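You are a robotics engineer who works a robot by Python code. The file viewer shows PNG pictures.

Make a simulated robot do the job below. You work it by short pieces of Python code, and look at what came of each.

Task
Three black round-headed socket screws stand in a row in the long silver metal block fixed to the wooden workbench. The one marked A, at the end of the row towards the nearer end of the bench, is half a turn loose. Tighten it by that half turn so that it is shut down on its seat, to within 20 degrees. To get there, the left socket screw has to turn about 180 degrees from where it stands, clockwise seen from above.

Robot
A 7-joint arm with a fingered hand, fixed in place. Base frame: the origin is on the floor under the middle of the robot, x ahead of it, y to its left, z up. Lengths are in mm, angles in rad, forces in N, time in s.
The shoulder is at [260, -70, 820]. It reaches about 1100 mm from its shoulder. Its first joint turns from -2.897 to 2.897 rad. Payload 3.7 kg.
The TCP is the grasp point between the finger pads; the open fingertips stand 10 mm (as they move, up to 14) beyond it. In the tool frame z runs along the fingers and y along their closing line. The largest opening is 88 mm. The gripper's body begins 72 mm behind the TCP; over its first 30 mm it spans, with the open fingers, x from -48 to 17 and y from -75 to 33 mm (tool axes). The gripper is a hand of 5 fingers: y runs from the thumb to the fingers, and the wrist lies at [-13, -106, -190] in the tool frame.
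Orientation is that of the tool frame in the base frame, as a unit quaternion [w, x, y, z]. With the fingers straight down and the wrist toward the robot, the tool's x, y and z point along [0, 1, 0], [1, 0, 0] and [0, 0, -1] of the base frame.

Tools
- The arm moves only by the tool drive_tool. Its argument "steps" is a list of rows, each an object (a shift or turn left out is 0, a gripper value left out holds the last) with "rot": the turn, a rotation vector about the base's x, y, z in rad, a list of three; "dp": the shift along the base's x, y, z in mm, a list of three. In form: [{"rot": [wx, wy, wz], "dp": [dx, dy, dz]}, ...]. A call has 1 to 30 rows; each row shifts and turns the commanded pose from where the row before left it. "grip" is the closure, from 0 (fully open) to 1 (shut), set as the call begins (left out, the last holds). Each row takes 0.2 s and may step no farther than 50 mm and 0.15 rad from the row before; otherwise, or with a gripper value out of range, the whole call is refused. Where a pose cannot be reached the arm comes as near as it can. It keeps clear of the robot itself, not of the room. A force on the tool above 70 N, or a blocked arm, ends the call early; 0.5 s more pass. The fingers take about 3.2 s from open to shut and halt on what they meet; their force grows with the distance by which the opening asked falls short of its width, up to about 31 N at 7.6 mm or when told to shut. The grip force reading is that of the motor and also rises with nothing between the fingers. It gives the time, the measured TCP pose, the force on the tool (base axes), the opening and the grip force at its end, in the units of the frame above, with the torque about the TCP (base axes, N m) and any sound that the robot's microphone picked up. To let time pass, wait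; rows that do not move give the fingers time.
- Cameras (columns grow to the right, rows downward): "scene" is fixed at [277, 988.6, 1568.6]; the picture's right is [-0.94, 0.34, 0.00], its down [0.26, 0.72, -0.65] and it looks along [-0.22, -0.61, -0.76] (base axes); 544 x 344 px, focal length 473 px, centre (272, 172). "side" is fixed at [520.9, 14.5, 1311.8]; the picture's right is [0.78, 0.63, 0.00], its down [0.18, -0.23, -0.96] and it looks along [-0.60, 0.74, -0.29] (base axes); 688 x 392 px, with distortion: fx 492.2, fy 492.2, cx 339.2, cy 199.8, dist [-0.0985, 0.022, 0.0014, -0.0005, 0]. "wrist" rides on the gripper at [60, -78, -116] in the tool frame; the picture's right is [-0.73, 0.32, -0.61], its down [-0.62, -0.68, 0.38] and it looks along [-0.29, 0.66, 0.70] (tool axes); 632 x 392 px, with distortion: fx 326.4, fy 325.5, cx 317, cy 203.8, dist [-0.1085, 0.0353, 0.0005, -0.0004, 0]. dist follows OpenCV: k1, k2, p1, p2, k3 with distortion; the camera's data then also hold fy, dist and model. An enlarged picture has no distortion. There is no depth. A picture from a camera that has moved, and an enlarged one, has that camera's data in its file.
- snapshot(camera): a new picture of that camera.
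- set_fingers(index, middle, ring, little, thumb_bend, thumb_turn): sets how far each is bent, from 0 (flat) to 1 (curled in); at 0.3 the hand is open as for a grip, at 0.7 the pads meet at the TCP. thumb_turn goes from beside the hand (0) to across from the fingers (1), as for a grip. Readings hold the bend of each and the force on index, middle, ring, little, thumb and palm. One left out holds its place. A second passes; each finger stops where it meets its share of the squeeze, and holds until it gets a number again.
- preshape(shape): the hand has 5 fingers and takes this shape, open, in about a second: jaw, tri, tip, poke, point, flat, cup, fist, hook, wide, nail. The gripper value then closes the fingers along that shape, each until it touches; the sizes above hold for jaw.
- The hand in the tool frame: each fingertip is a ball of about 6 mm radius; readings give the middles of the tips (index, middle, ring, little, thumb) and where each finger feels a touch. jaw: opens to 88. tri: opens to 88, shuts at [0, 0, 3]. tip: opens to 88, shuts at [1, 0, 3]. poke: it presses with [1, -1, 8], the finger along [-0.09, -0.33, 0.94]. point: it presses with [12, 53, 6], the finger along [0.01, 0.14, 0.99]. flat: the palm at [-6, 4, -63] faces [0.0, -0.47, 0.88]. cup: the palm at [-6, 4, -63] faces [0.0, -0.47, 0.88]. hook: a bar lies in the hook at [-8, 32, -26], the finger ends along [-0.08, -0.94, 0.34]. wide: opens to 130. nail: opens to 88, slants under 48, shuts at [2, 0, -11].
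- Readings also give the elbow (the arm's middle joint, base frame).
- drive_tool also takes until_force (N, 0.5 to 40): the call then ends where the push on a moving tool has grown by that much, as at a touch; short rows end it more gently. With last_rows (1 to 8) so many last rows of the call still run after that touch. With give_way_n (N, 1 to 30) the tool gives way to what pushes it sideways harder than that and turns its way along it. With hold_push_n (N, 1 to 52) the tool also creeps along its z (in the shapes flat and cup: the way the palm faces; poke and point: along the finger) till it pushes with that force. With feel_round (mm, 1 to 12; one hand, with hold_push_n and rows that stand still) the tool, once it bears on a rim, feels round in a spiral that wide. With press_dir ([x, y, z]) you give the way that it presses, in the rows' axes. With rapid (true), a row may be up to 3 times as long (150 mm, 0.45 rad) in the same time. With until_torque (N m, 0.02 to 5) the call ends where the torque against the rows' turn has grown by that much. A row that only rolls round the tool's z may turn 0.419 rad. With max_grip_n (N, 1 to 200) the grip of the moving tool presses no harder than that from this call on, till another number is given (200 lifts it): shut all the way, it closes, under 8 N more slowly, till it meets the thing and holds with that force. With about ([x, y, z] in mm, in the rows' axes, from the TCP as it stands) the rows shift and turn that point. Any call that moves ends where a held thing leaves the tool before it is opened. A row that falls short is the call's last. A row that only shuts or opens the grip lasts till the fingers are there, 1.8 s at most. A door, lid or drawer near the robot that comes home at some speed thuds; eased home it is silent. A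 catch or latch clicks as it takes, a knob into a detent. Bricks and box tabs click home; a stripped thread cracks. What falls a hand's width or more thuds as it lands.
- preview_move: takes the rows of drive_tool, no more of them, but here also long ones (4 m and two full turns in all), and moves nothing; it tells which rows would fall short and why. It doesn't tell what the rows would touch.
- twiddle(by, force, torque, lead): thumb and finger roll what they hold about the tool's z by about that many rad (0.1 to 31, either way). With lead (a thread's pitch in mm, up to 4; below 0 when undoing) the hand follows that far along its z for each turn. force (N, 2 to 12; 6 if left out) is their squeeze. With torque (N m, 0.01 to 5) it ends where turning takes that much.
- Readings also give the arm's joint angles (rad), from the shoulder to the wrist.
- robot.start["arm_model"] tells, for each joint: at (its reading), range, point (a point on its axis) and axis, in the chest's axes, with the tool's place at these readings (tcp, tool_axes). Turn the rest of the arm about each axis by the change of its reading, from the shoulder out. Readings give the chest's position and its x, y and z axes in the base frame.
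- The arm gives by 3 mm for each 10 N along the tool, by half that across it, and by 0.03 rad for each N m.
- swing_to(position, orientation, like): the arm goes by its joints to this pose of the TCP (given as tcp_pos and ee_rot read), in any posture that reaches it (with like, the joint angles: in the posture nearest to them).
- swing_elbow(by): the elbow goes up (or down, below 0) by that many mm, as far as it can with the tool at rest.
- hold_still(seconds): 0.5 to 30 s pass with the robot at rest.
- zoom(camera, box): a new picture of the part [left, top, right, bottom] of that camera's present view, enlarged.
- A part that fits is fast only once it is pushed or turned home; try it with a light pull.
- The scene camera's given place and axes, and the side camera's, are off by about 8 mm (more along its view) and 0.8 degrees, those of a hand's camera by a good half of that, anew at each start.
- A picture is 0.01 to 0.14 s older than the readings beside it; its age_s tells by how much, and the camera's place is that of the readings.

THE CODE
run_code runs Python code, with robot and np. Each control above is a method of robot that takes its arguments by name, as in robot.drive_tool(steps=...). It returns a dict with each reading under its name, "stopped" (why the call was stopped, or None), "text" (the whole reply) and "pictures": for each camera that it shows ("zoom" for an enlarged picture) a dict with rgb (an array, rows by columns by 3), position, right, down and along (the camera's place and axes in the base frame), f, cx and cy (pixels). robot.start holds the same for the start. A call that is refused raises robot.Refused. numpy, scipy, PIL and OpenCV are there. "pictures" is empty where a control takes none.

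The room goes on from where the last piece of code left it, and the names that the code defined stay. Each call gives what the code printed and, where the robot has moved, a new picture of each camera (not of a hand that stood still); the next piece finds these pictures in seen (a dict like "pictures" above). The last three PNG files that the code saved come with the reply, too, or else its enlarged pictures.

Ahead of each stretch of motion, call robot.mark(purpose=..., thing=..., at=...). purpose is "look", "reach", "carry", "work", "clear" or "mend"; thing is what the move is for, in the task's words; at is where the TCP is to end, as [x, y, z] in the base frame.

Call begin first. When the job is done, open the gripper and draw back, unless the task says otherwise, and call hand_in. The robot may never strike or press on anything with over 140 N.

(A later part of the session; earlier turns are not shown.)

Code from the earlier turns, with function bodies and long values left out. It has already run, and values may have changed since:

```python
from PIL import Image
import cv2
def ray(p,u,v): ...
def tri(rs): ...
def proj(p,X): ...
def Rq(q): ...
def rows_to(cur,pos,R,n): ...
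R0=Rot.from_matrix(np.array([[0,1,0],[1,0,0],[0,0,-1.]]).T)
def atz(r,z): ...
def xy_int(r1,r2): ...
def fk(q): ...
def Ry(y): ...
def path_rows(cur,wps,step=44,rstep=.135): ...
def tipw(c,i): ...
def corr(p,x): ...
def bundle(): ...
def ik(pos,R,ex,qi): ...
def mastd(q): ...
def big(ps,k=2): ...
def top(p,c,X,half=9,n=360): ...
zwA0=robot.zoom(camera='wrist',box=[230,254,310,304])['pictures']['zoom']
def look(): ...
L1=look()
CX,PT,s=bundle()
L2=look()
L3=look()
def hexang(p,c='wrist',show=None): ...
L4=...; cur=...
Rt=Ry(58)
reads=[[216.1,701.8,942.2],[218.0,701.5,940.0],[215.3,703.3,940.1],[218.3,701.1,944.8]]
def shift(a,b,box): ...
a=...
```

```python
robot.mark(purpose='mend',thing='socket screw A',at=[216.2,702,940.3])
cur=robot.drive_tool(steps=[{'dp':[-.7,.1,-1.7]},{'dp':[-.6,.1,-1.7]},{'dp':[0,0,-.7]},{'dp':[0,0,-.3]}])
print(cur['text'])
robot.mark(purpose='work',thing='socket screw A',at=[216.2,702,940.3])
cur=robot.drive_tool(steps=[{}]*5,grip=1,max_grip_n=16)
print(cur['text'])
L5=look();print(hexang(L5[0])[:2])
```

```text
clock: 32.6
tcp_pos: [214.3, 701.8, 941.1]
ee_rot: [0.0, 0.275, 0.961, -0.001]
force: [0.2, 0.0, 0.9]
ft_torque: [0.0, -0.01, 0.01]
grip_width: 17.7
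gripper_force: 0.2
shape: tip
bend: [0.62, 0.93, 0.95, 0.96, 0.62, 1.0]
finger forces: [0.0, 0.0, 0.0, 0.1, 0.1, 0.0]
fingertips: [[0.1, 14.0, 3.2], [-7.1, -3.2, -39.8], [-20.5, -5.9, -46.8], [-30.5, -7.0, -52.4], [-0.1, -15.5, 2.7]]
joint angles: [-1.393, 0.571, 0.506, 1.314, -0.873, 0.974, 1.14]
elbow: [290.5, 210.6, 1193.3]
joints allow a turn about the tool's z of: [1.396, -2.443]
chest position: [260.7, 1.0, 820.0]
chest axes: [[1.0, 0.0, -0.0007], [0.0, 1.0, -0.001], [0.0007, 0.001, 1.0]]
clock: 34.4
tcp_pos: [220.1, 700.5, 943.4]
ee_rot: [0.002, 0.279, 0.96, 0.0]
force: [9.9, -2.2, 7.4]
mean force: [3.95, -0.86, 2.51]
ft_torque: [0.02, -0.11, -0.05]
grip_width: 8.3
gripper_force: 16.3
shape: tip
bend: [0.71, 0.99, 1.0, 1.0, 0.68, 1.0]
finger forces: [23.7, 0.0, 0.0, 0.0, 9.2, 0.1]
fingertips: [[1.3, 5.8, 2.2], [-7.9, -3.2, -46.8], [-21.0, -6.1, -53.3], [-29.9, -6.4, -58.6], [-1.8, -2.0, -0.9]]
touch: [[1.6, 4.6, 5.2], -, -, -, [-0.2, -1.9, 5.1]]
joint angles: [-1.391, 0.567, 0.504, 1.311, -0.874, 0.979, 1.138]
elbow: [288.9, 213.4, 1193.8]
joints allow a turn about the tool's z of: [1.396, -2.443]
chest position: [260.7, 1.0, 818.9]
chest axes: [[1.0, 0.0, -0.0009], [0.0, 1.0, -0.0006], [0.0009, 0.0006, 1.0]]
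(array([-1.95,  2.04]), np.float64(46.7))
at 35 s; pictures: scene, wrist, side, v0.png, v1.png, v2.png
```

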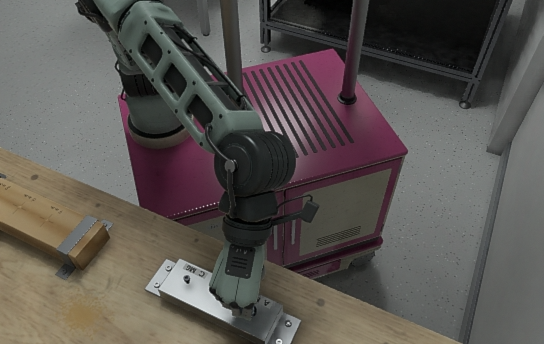

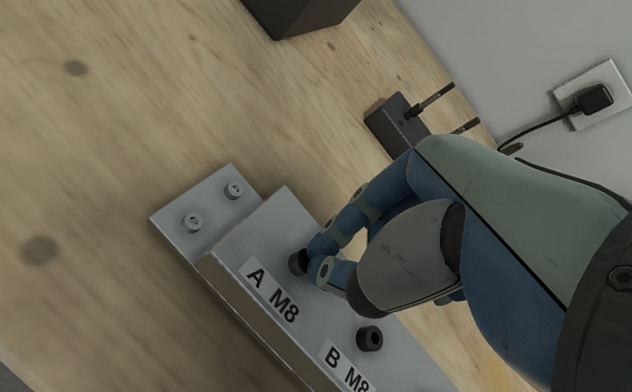

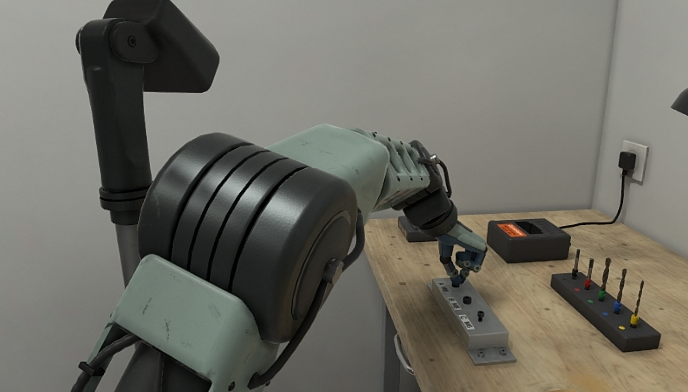

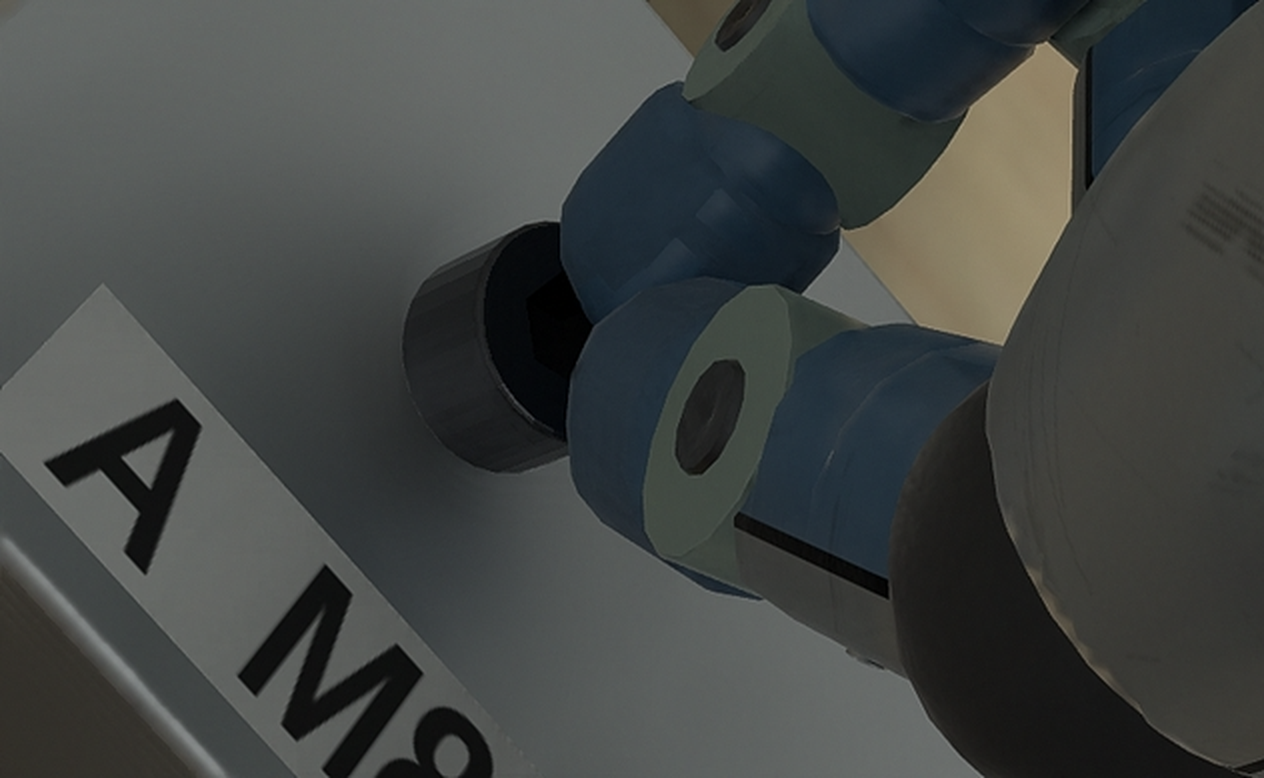

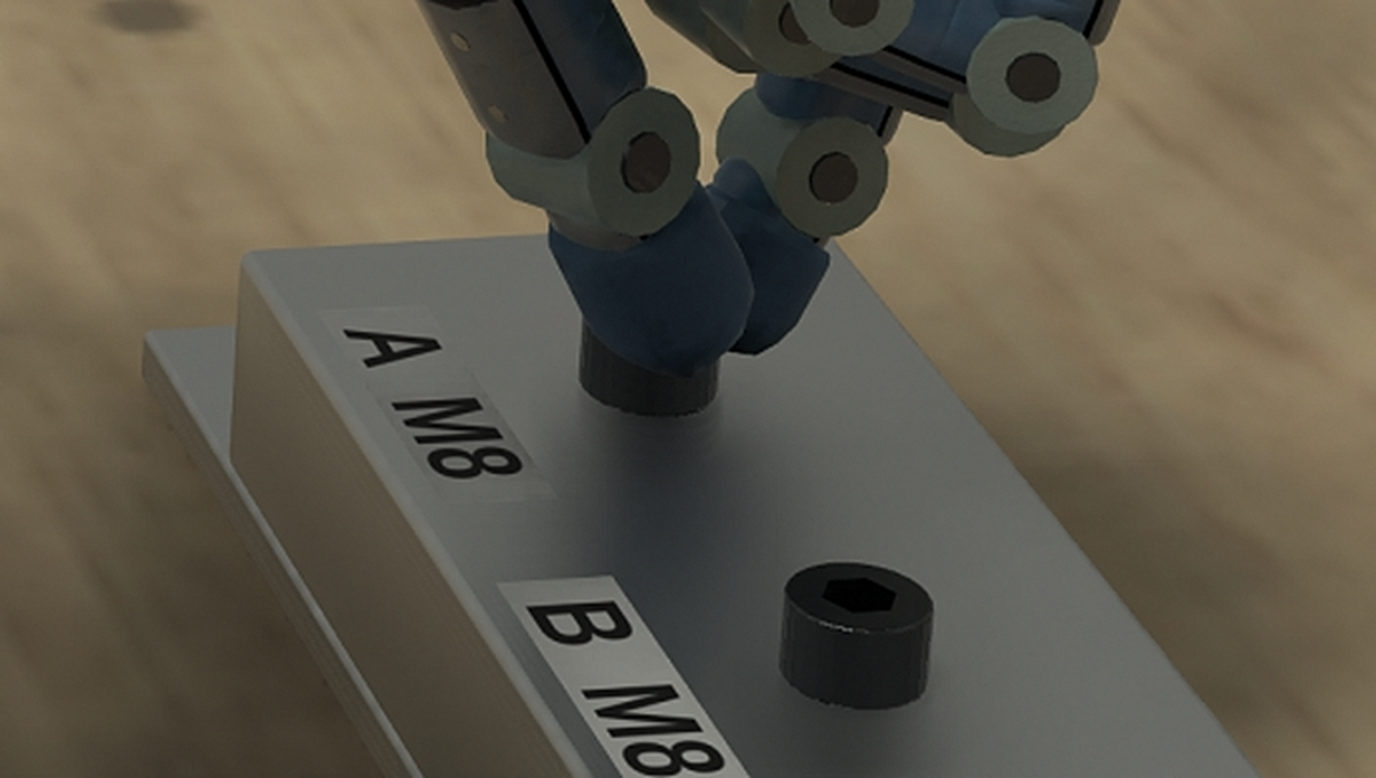

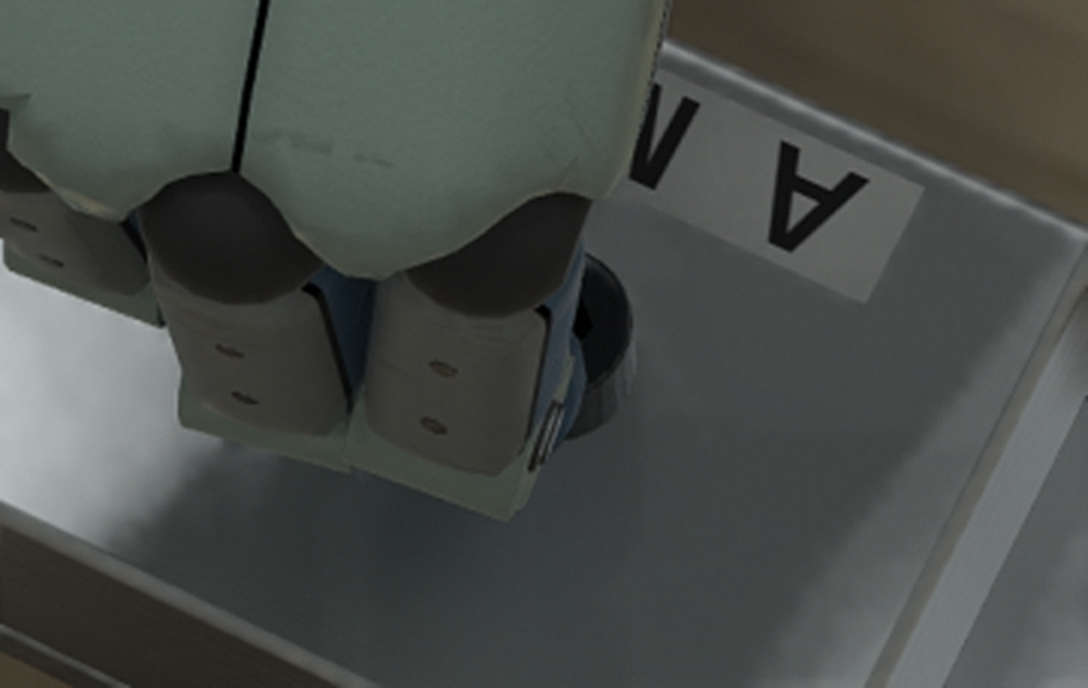

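```python
robot.mark(purpose='mend',thing='socket screw A',at=[216,702,949])
cur=robot.drive_tool(steps=[{'dp':[0,0,1]},{'dp':[0,0,2]},{'dp':[0,0,3]},{'dp':[0,0,2]}],grip=0.75)
print(cur['tcp_pos'],cur['force'],cur['grip_width'])
cur=robot.preshape(shape='nail');print(cur['tcp_pos'],cur['fingertips'])
cur=robot.drive_tool(steps=[{}],grip=0.74)
print(cur['text'])
L6=look();print(hexang(L6[0])[:2])
```

```text
[215.4, 703.2, 948.1] [-0.2, -0.1, -0.1] 21.8
[215.6, 703.2, 948.1] [[-0.2, 48.3, 0.9], [-7.1, -2.6, -39.7], [-20.5, -5.1, -47.3], [-29.8, -6.8, -51.2], [0.8, -49.0, 1.6]]
clock: 38.9
tcp_pos: [215.6, 703.2, 948.1]
ee_rot: [0.001, 0.276, 0.961, -0.002]
force: [-0.1, 0.0, 0.5]
mean force: [0.09, 0.07, -0.05]
ft_torque: [-0.01, 0.01, 0.0]
grip_width: 23.0
gripper_force: 0.0
shape: nail
bend: [0.71, 0.93, 0.95, 0.96, 0.5, 1.0]
finger forces: [0.0, 0.1, 0.0, 0.0, 0.0, 0.0]
fingertips: [[2.0, 16.0, -11.7], [-7.1, -2.6, -39.7], [-20.5, -5.1, -47.3], [-29.8, -6.8, -51.2], [1.8, -18.5, -11.8]]
joint angles: [-1.393, 0.567, 0.51, 1.3, -0.866, 0.988, 1.127]
elbow: [289.1, 210.5, 1195.0]
joints allow a turn about the tool's z of: [1.396, -2.443]
chest position: [260.5, 1.3, 819.0]
chest axes: [[1.0, 0.0, -0.0007], [0.0, 1.0, -0.001], [0.0007, 0.001, 1.0]]
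(array([ 0.57, -0.97]), np.float64(34.7))
at 39 s; pictures: scene, wrist, side, v0.png, v1.png, v2.png
```

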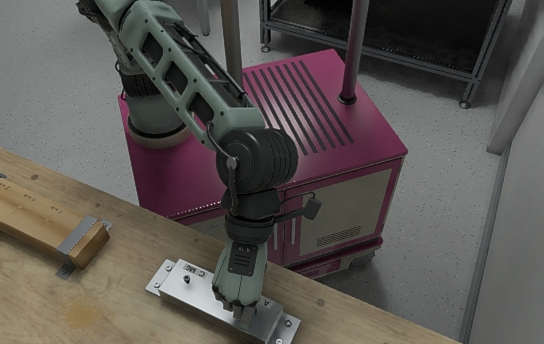

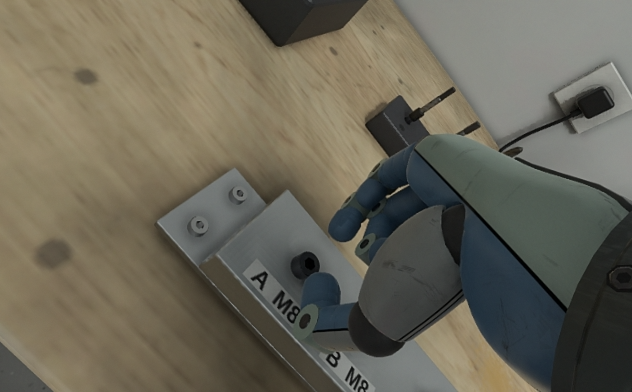

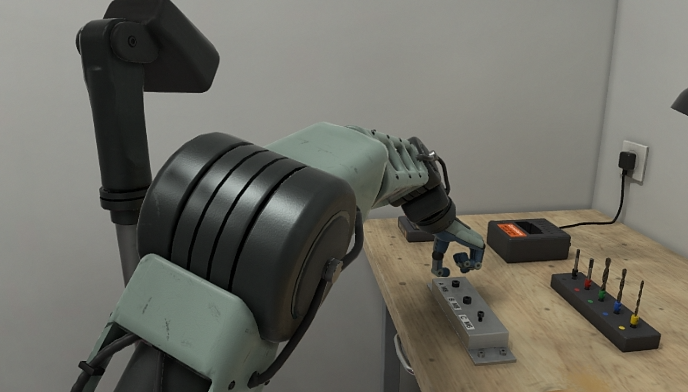

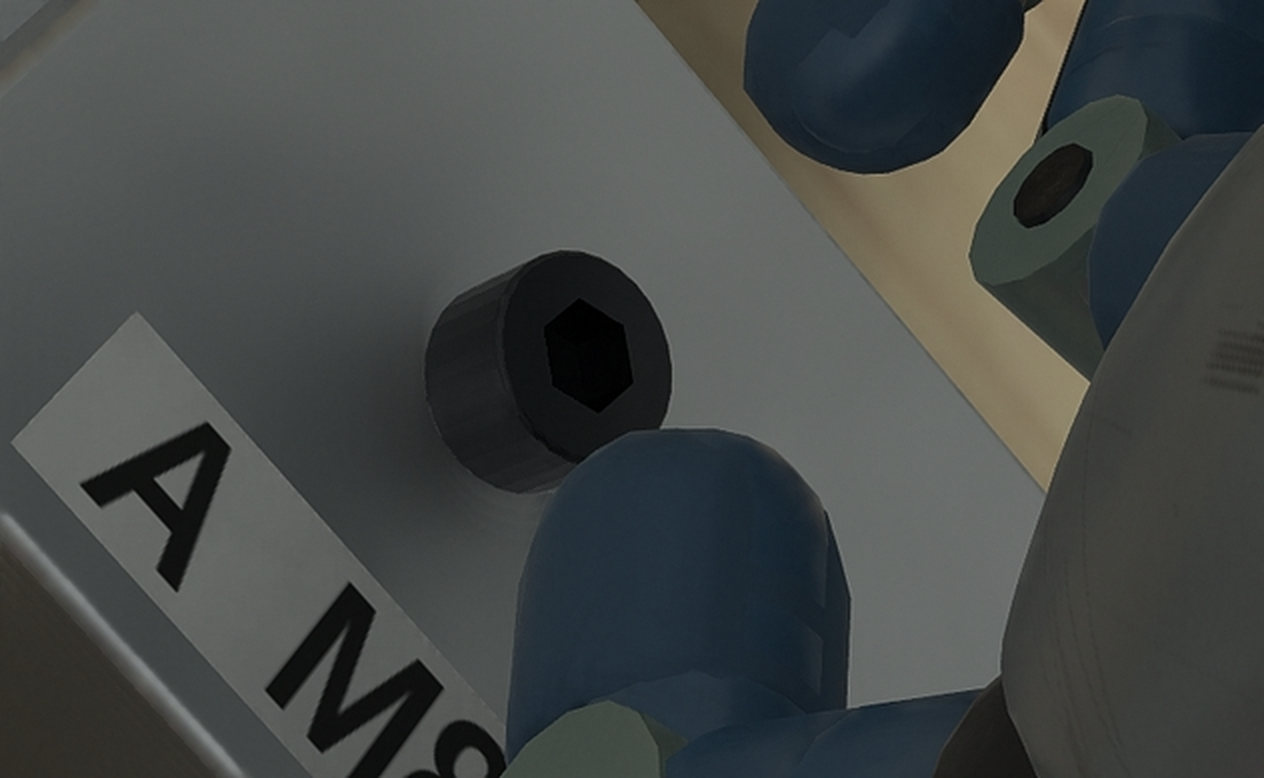

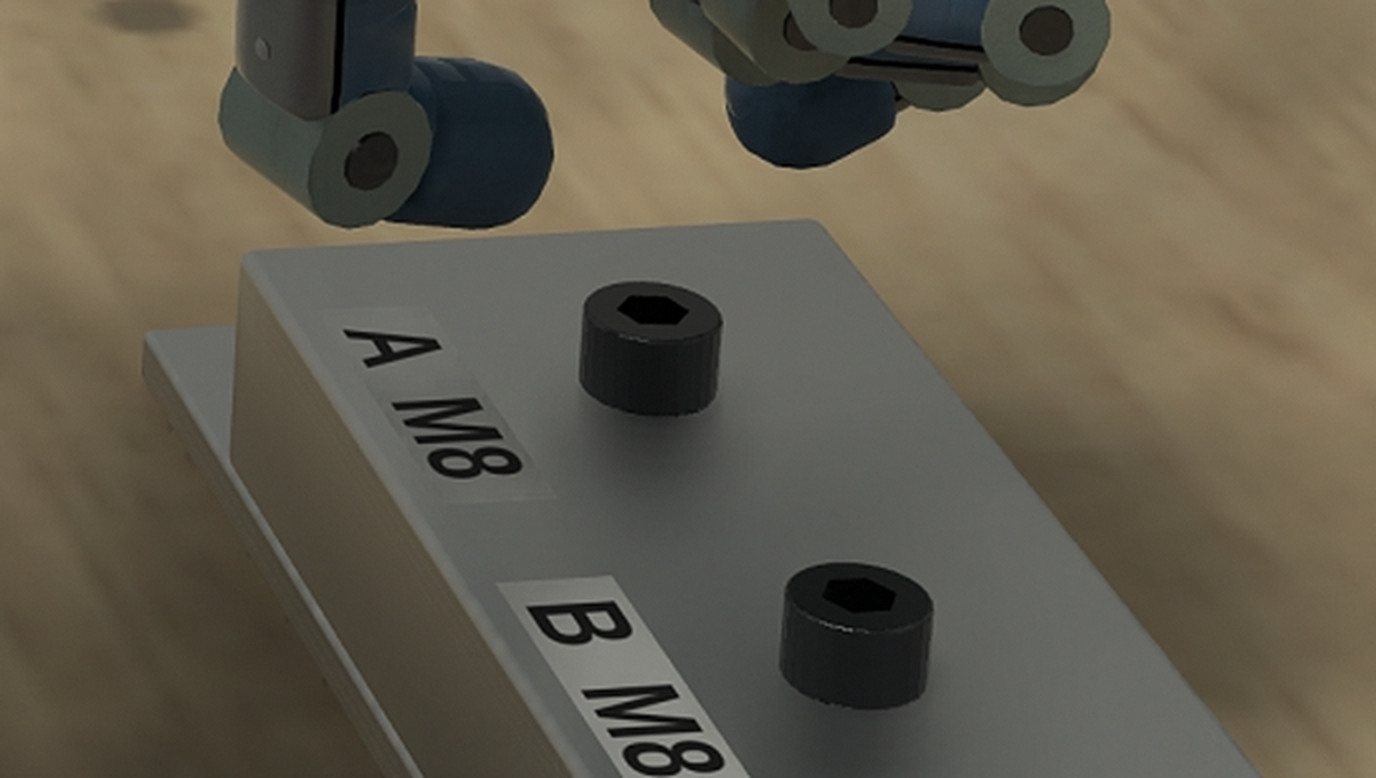

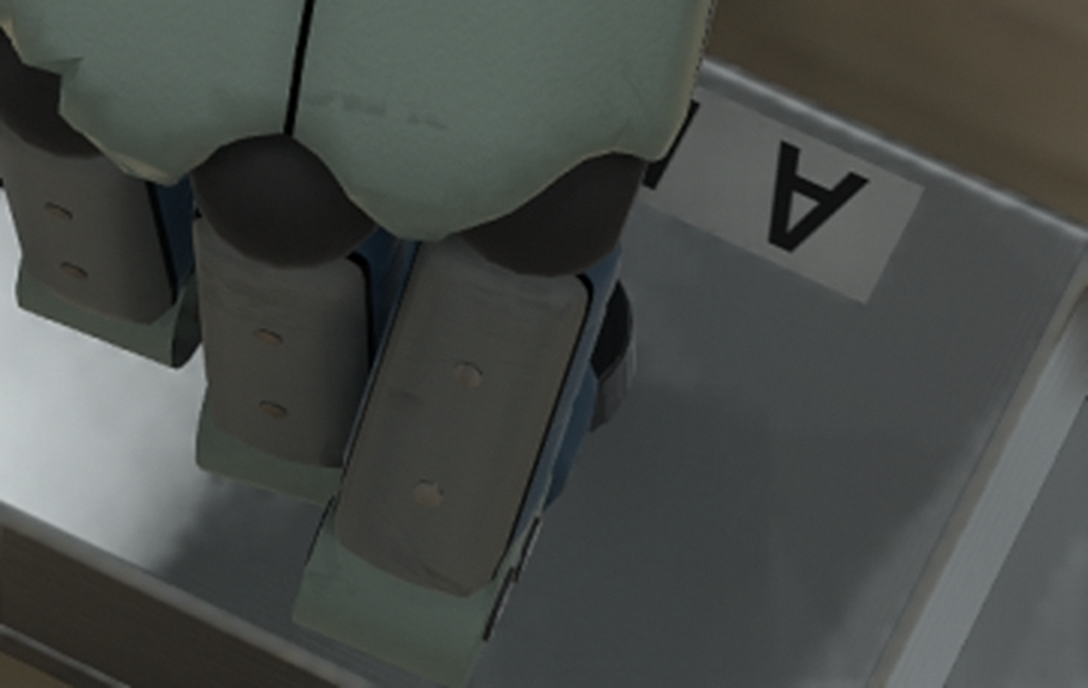

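```python
robot.mark(purpose='reach',thing='socket screw A',at=[217,702,925])
cur=robot.drive_tool(steps=[{'dp':[.3,0,-4]},{'dp':[.3,0,-5]},{'dp':[.3,0,-5]},{'dp':[0,0,-4]},{'dp':[0,0,-2]},{'dp':[0,0,-1]}]+[{'dp':[0,0,-.6]}]*9,until_force=2.5)
print(cur['text'])
def look():
    w=robot.zoom(camera='wrist',box=[265,205,405,305])['pictures']['zoom']
    d=robot.zoom(camera='side',box=[425,264,490,308])['pictures']['zoom']
    s=robot.zoom(camera='scene',box=[222,292,282,330])['pictures']['zoom']
    for i,p in enumerate((w,d,s)): Image.fromarray((255*(p['rgb']/255.)**.65).astype('uint8')).resize((p['rgb'].shape[1]*2,p['rgb'].shape[0]*2),Image.LANCZOS).save(f'v{i}.png')
    return w,d,s
L7=look()
```

```text
clock: 42.1
tcp_pos: [215.2, 701.7, 925.5]
ee_rot: [0.001, 0.276, 0.961, -0.002]
force: [-0.1, 0.7, 2.0]
ft_torque: [0.01, 0.03, 0.02]
grip_width: 23.5
gripper_force: 0.0
shape: nail
bend: [0.71, 0.93, 0.95, 0.96, 0.5, 1.0]
finger forces: [1.8, 0.0, 0.0, 0.0, 0.1, 0.0]
fingertips: [[2.2, 17.0, -11.7], [-7.1, -2.6, -39.7], [-20.5, -5.1, -47.3], [-29.8, -6.8, -51.2], [1.8, -18.5, -11.8]]
touch: [[5.2, 14.9, -4.8], -, -, -, -]
joint angles: [-1.396, 0.574, 0.494, 1.34, -0.885, 0.946, 1.162]
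elbow: [289.4, 215.1, 1191.3]
joints allow a turn about the tool's z of: [1.396, -2.443]
chest position: [260.4, 1.3, 819.0]
chest axes: [[1.0, 0.0, -0.0007], [0.0, 1.0, -0.0009], [0.0007, 0.0009, 1.0]]
stopped in row 13: the force on the tool changed by as much as was asked; the commanded pose now lies on the row's line, as far along as the tool got
at 42 s; pictures: scene, wrist, side, v0.png, v1.png, v2.png
```

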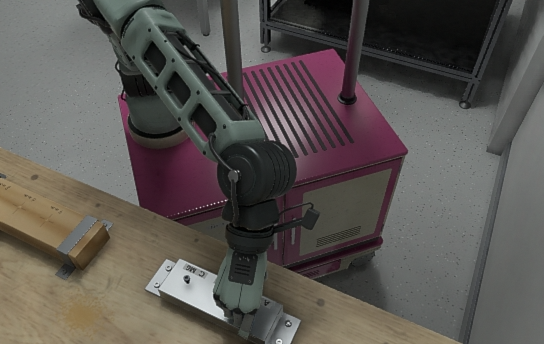

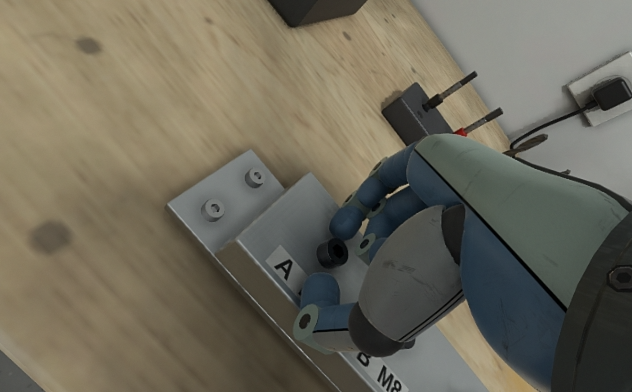

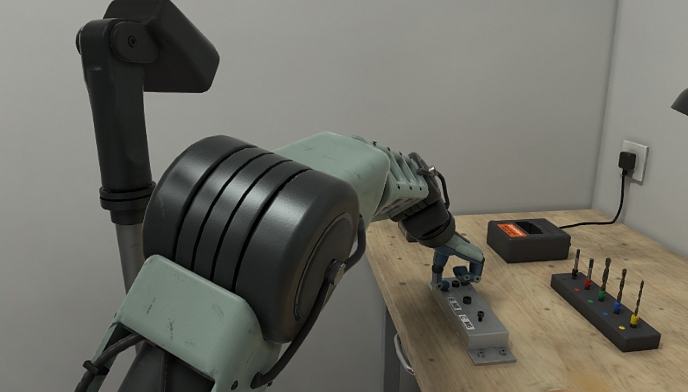

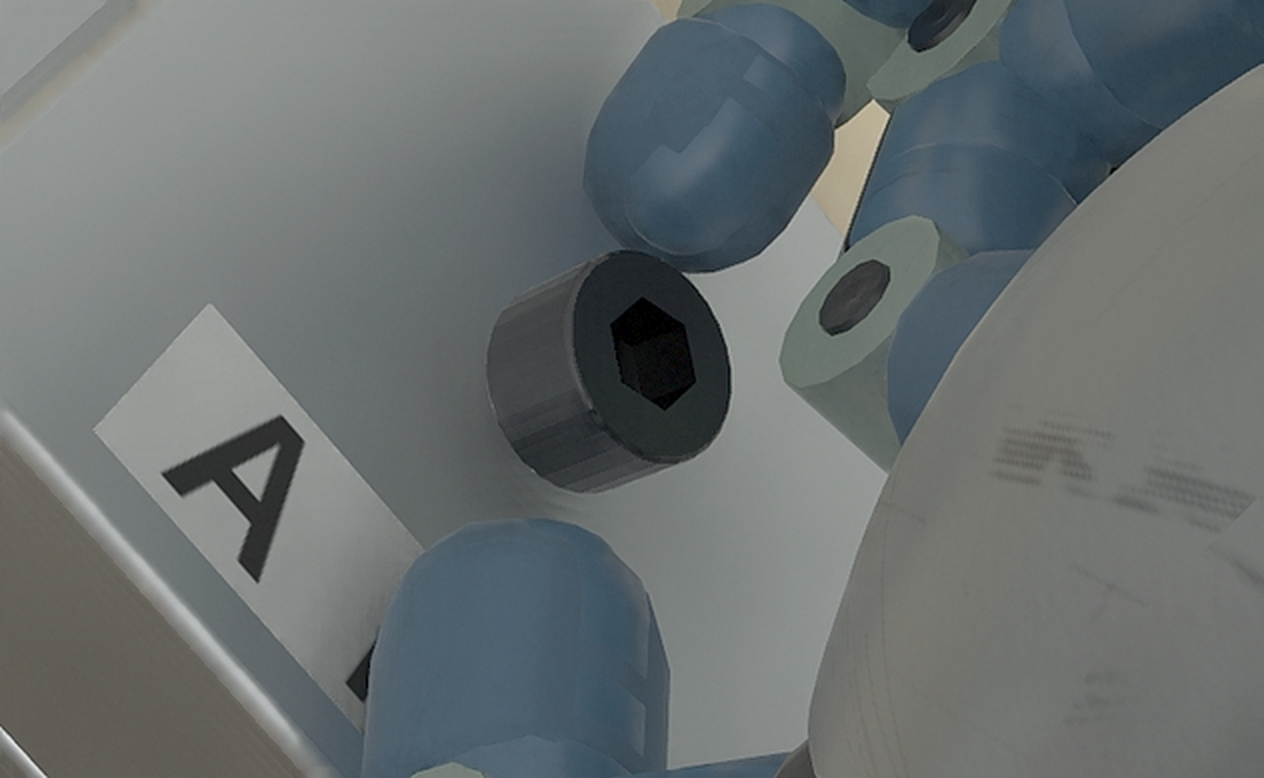

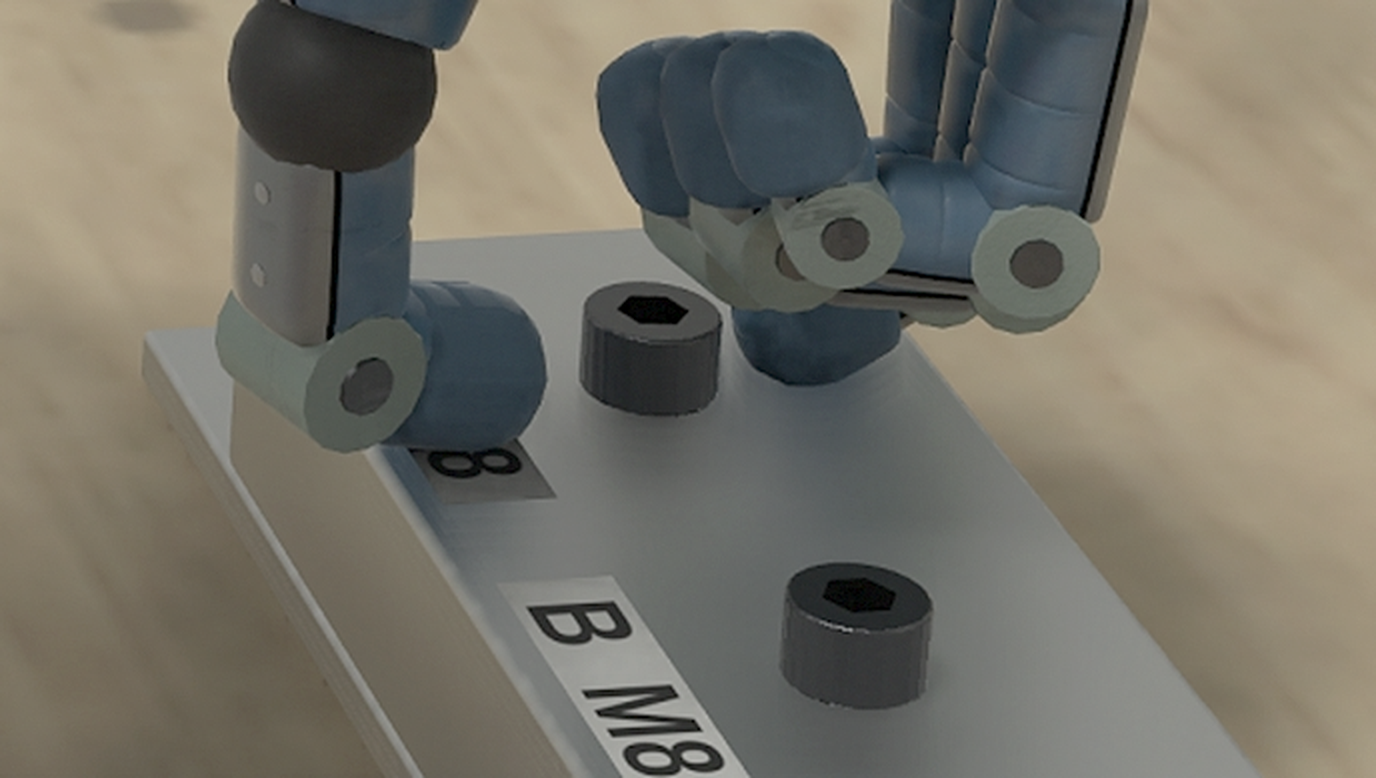

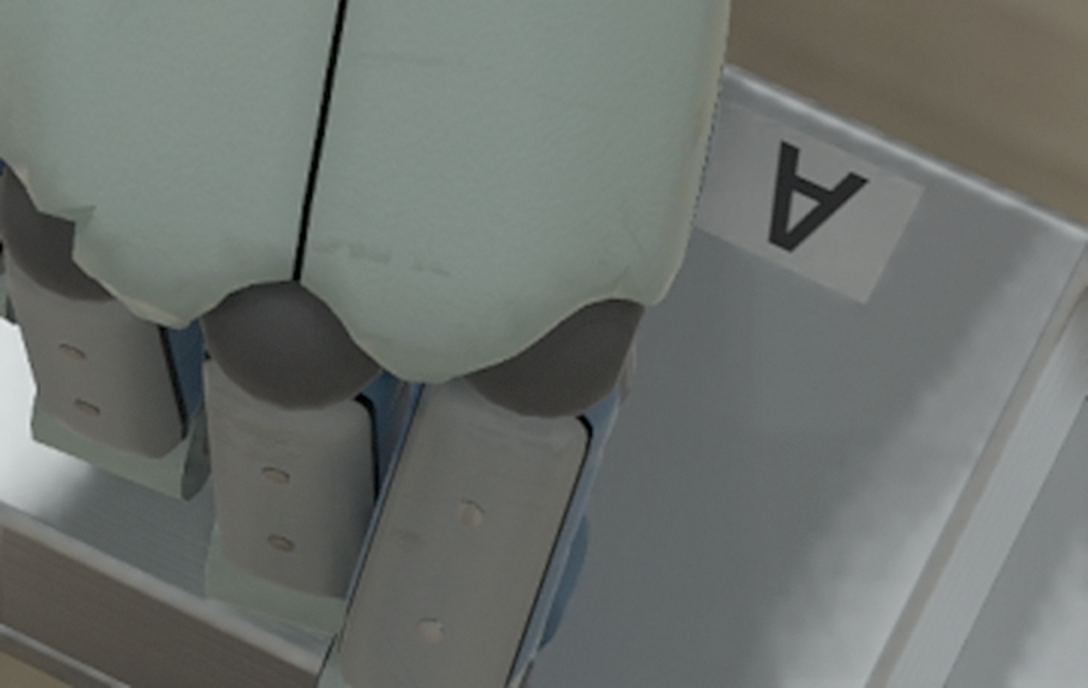

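```python
robot.mark(purpose='work',thing='socket screw A',at=[217,702,925])
cur=robot.drive_tool(steps=[{}]*6,grip=1,max_grip_n=7,hold_push_n=3)
print(cur['text'])
L8=look();print(hexang(L8[0])[:2],hexang(L8[1],'side')[:2])
```

```text
clock: 45.0
tcp_pos: [215.6, 702.7, 925.7]
ee_rot: [0.001, 0.277, 0.961, -0.001]
force: [2.2, -0.1, 3.0]
mean force: [1.64, 0.04, 2.8]
ft_torque: [0.01, 0.0, 0.0]
grip_width: 11.5
gripper_force: 6.9
shape: nail
bend: [0.73, 1.0, 1.0, 1.0, 0.5, 1.0]
finger forces: [6.9, 0.0, 0.0, 0.1, 4.8, 0.1]
fingertips: [[2.4, 12.3, -10.8], [-6.6, -2.6, -49.5], [-21.2, -4.7, -55.4], [-30.3, -5.2, -58.6], [1.6, -9.5, -12.1]]
touch: [[2.9, 8.8, -7.1], -, -, -, [0.7, -4.6, -8.3]]
joint angles: [-1.396, 0.576, 0.492, 1.34, -0.885, 0.946, 1.164]
elbow: [289.4, 215.1, 1191.3]
joints allow a turn about the tool's z of: [1.396, -2.618]
chest position: [260.5, 1.2, 819.0]
chest axes: [[1.0, 0.0, -0.0007], [0.0, 1.0, -0.0009], [0.0007, 0.0009, 1.0]]
(array([ 0.1 , -0.44]), np.float64(34.8)) (array([-0.26,  0.42]), np.float64(35.3))
at 45 s; pictures: scene, wrist, side, v0.png, v1.png, v2.png
```

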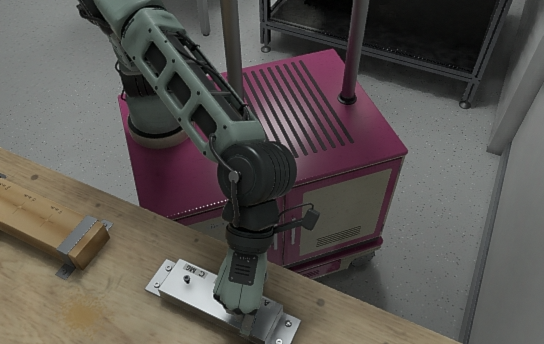

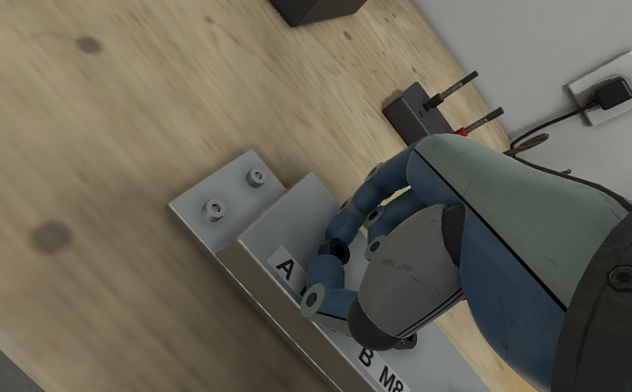

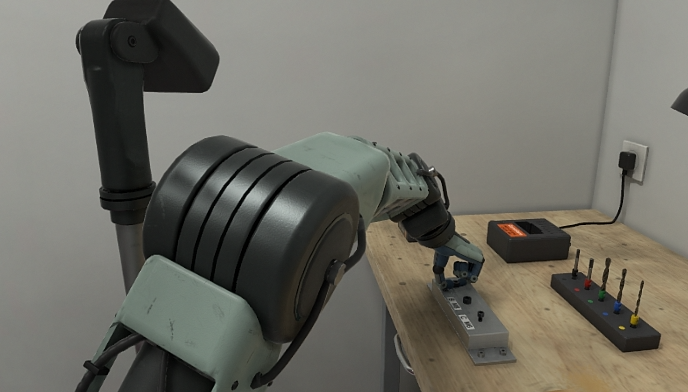

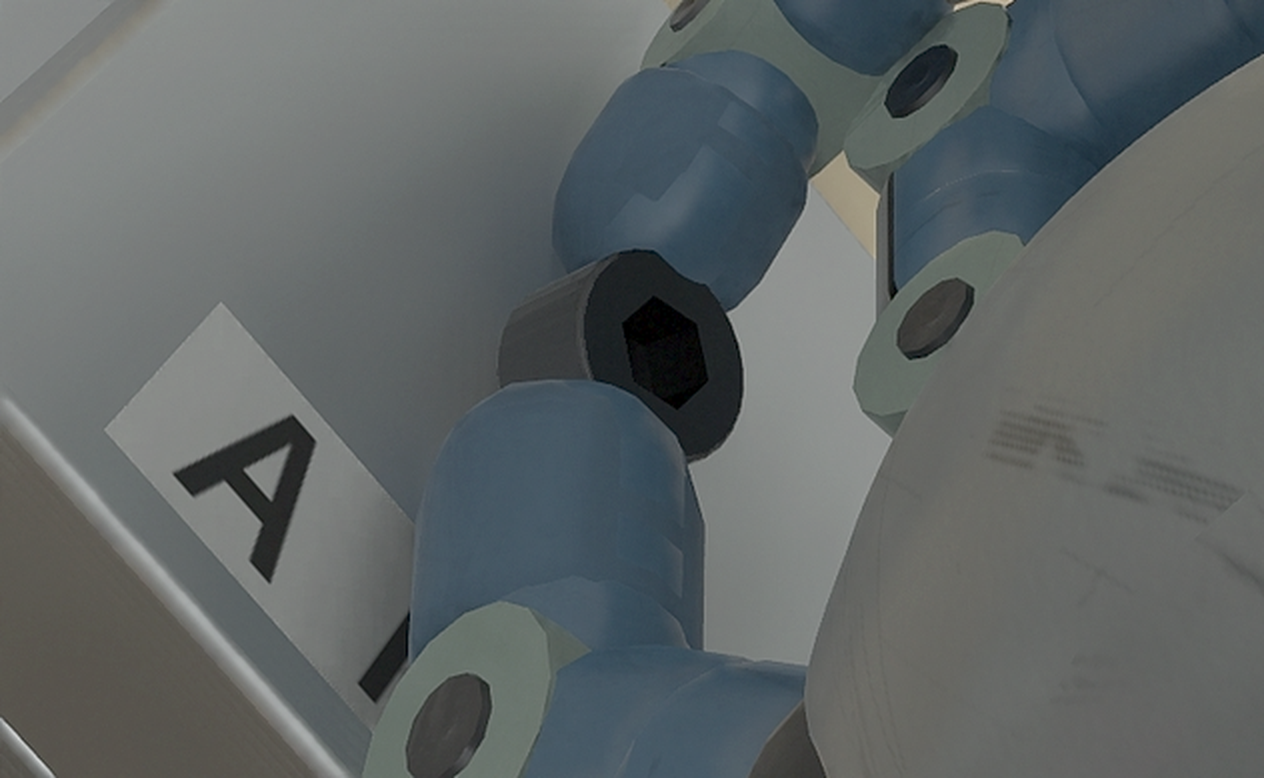

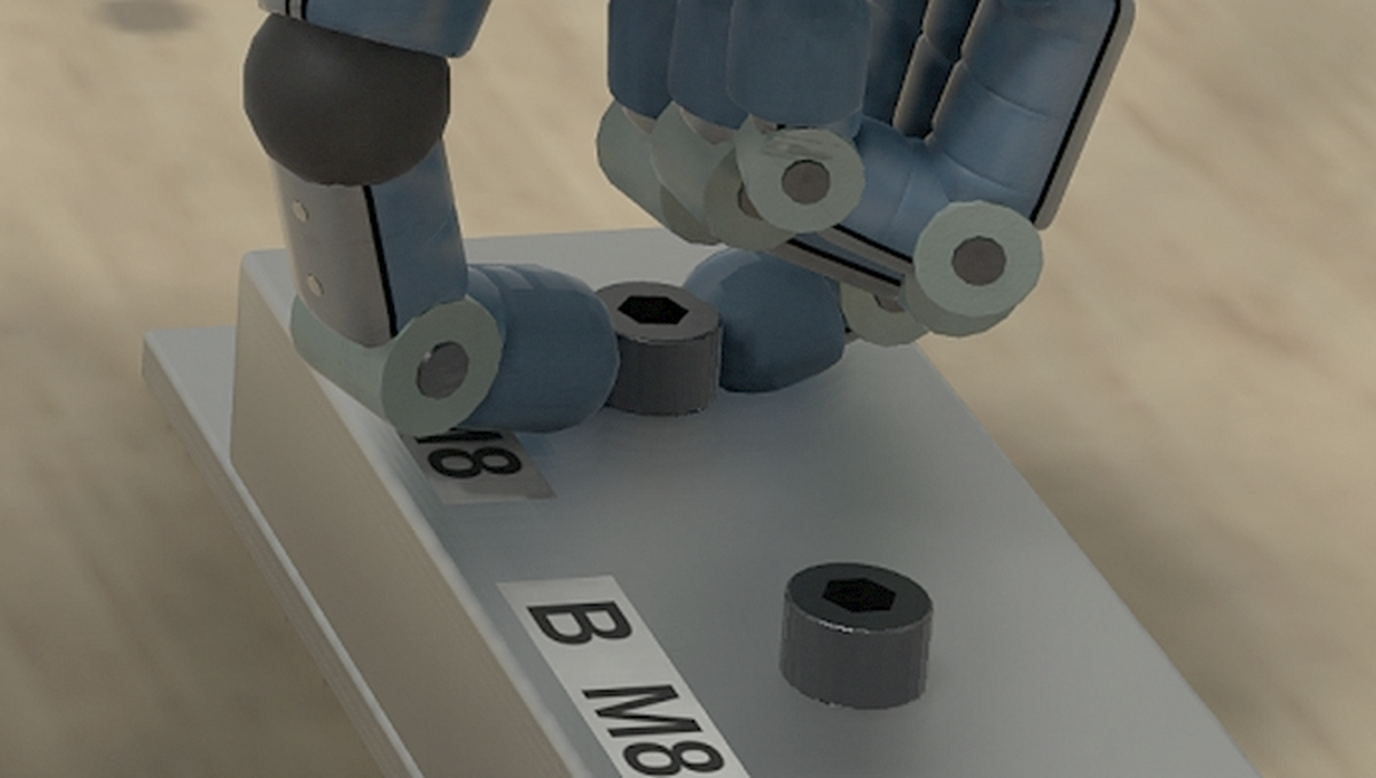

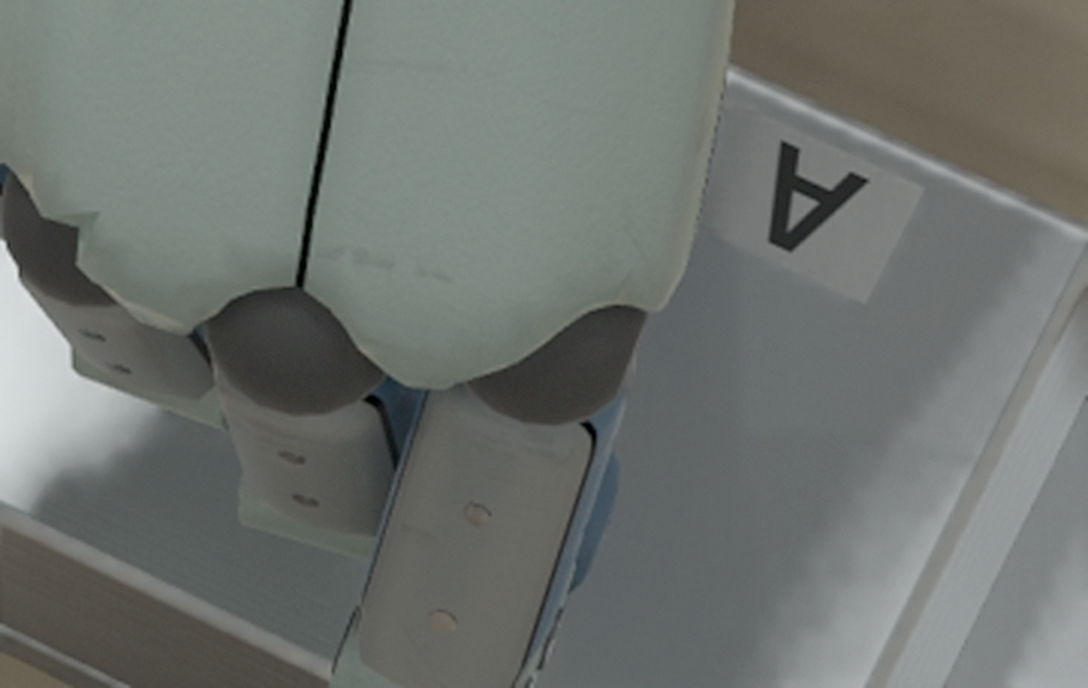

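```python
def yaw(c): return np.degrees((Rq(c['ee_rot'])*R0.inv()).as_rotvec()[2])
ctr=np.array([1.3,1.0,0])
def turn(deg,rate=5,**kw):
    global cur
    n=int(np.ceil(abs(deg)/rate))+1;w=np.ones(n);w[0]=w[-1]=.5;w*=np.radians(deg)/w.sum()
    cur=robot.drive_tool(steps=[{'rot':[0,0,float(a)]} for a in w],about=Rq(cur['ee_rot']).apply(ctr).tolist(),**kw)
    print(cur['text'],'\nyaw',yaw(cur))
robot.mark(purpose='work',thing='socket screw A',at=[216,701,925.5])
turn(-45,hold_push_n=2)
L9=look();print(hexang(L9[0])[:2],hexang(L9[1],'side')[:2],hexang(L9[2],'scene')[:2])
```

```text
clock: 47.4
tcp_pos: [214.5, 701.6, 924.3]
ee_rot: [0.0, 0.622, 0.783, 0.002]
force: [2.0, -1.8, 3.2]
ft_torque: [0.01, -0.06, 0.02]
grip_width: 11.5
gripper_force: 7.1
shape: nail
bend: [0.73, 1.0, 1.0, 1.0, 0.5, 1.0]
finger forces: [7.3, 0.1, 0.1, 0.1, 5.6, 0.0]
fingertips: [[2.4, 12.3, -10.8], [-6.6, -2.6, -49.5], [-21.2, -4.2, -55.1], [-30.3, -5.2, -58.6], [1.8, -10.3, -13.1]]
touch: [[0.1, 7.9, -6.9], -, -, -, [2.1, -5.7, -11.0]]
joint angles: [-1.625, 0.717, 0.286, 1.045, -0.84, 1.478, 1.735]
elbow: [228.6, 267.0, 1145.5]
joints allow a turn about the tool's z of: [0.698, -3.316]
chest position: [260.4, 1.3, 819.0]
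chest axes: [[1.0, -0.0001, -0.0006], [0.0001, 1.0, -0.001], [0.0006, 0.001, 1.0]] 
yaw 13.074088405662286
(array([-0.49,  0.09]), np.float64(34.9)) (array([2.87, 0.91]), np.float64(6.8)) (array([0.16, 0.03]), np.float64(34.4))
at 47 s; pictures: scene, wrist, side, v0.png, v1.png, v2.png
```

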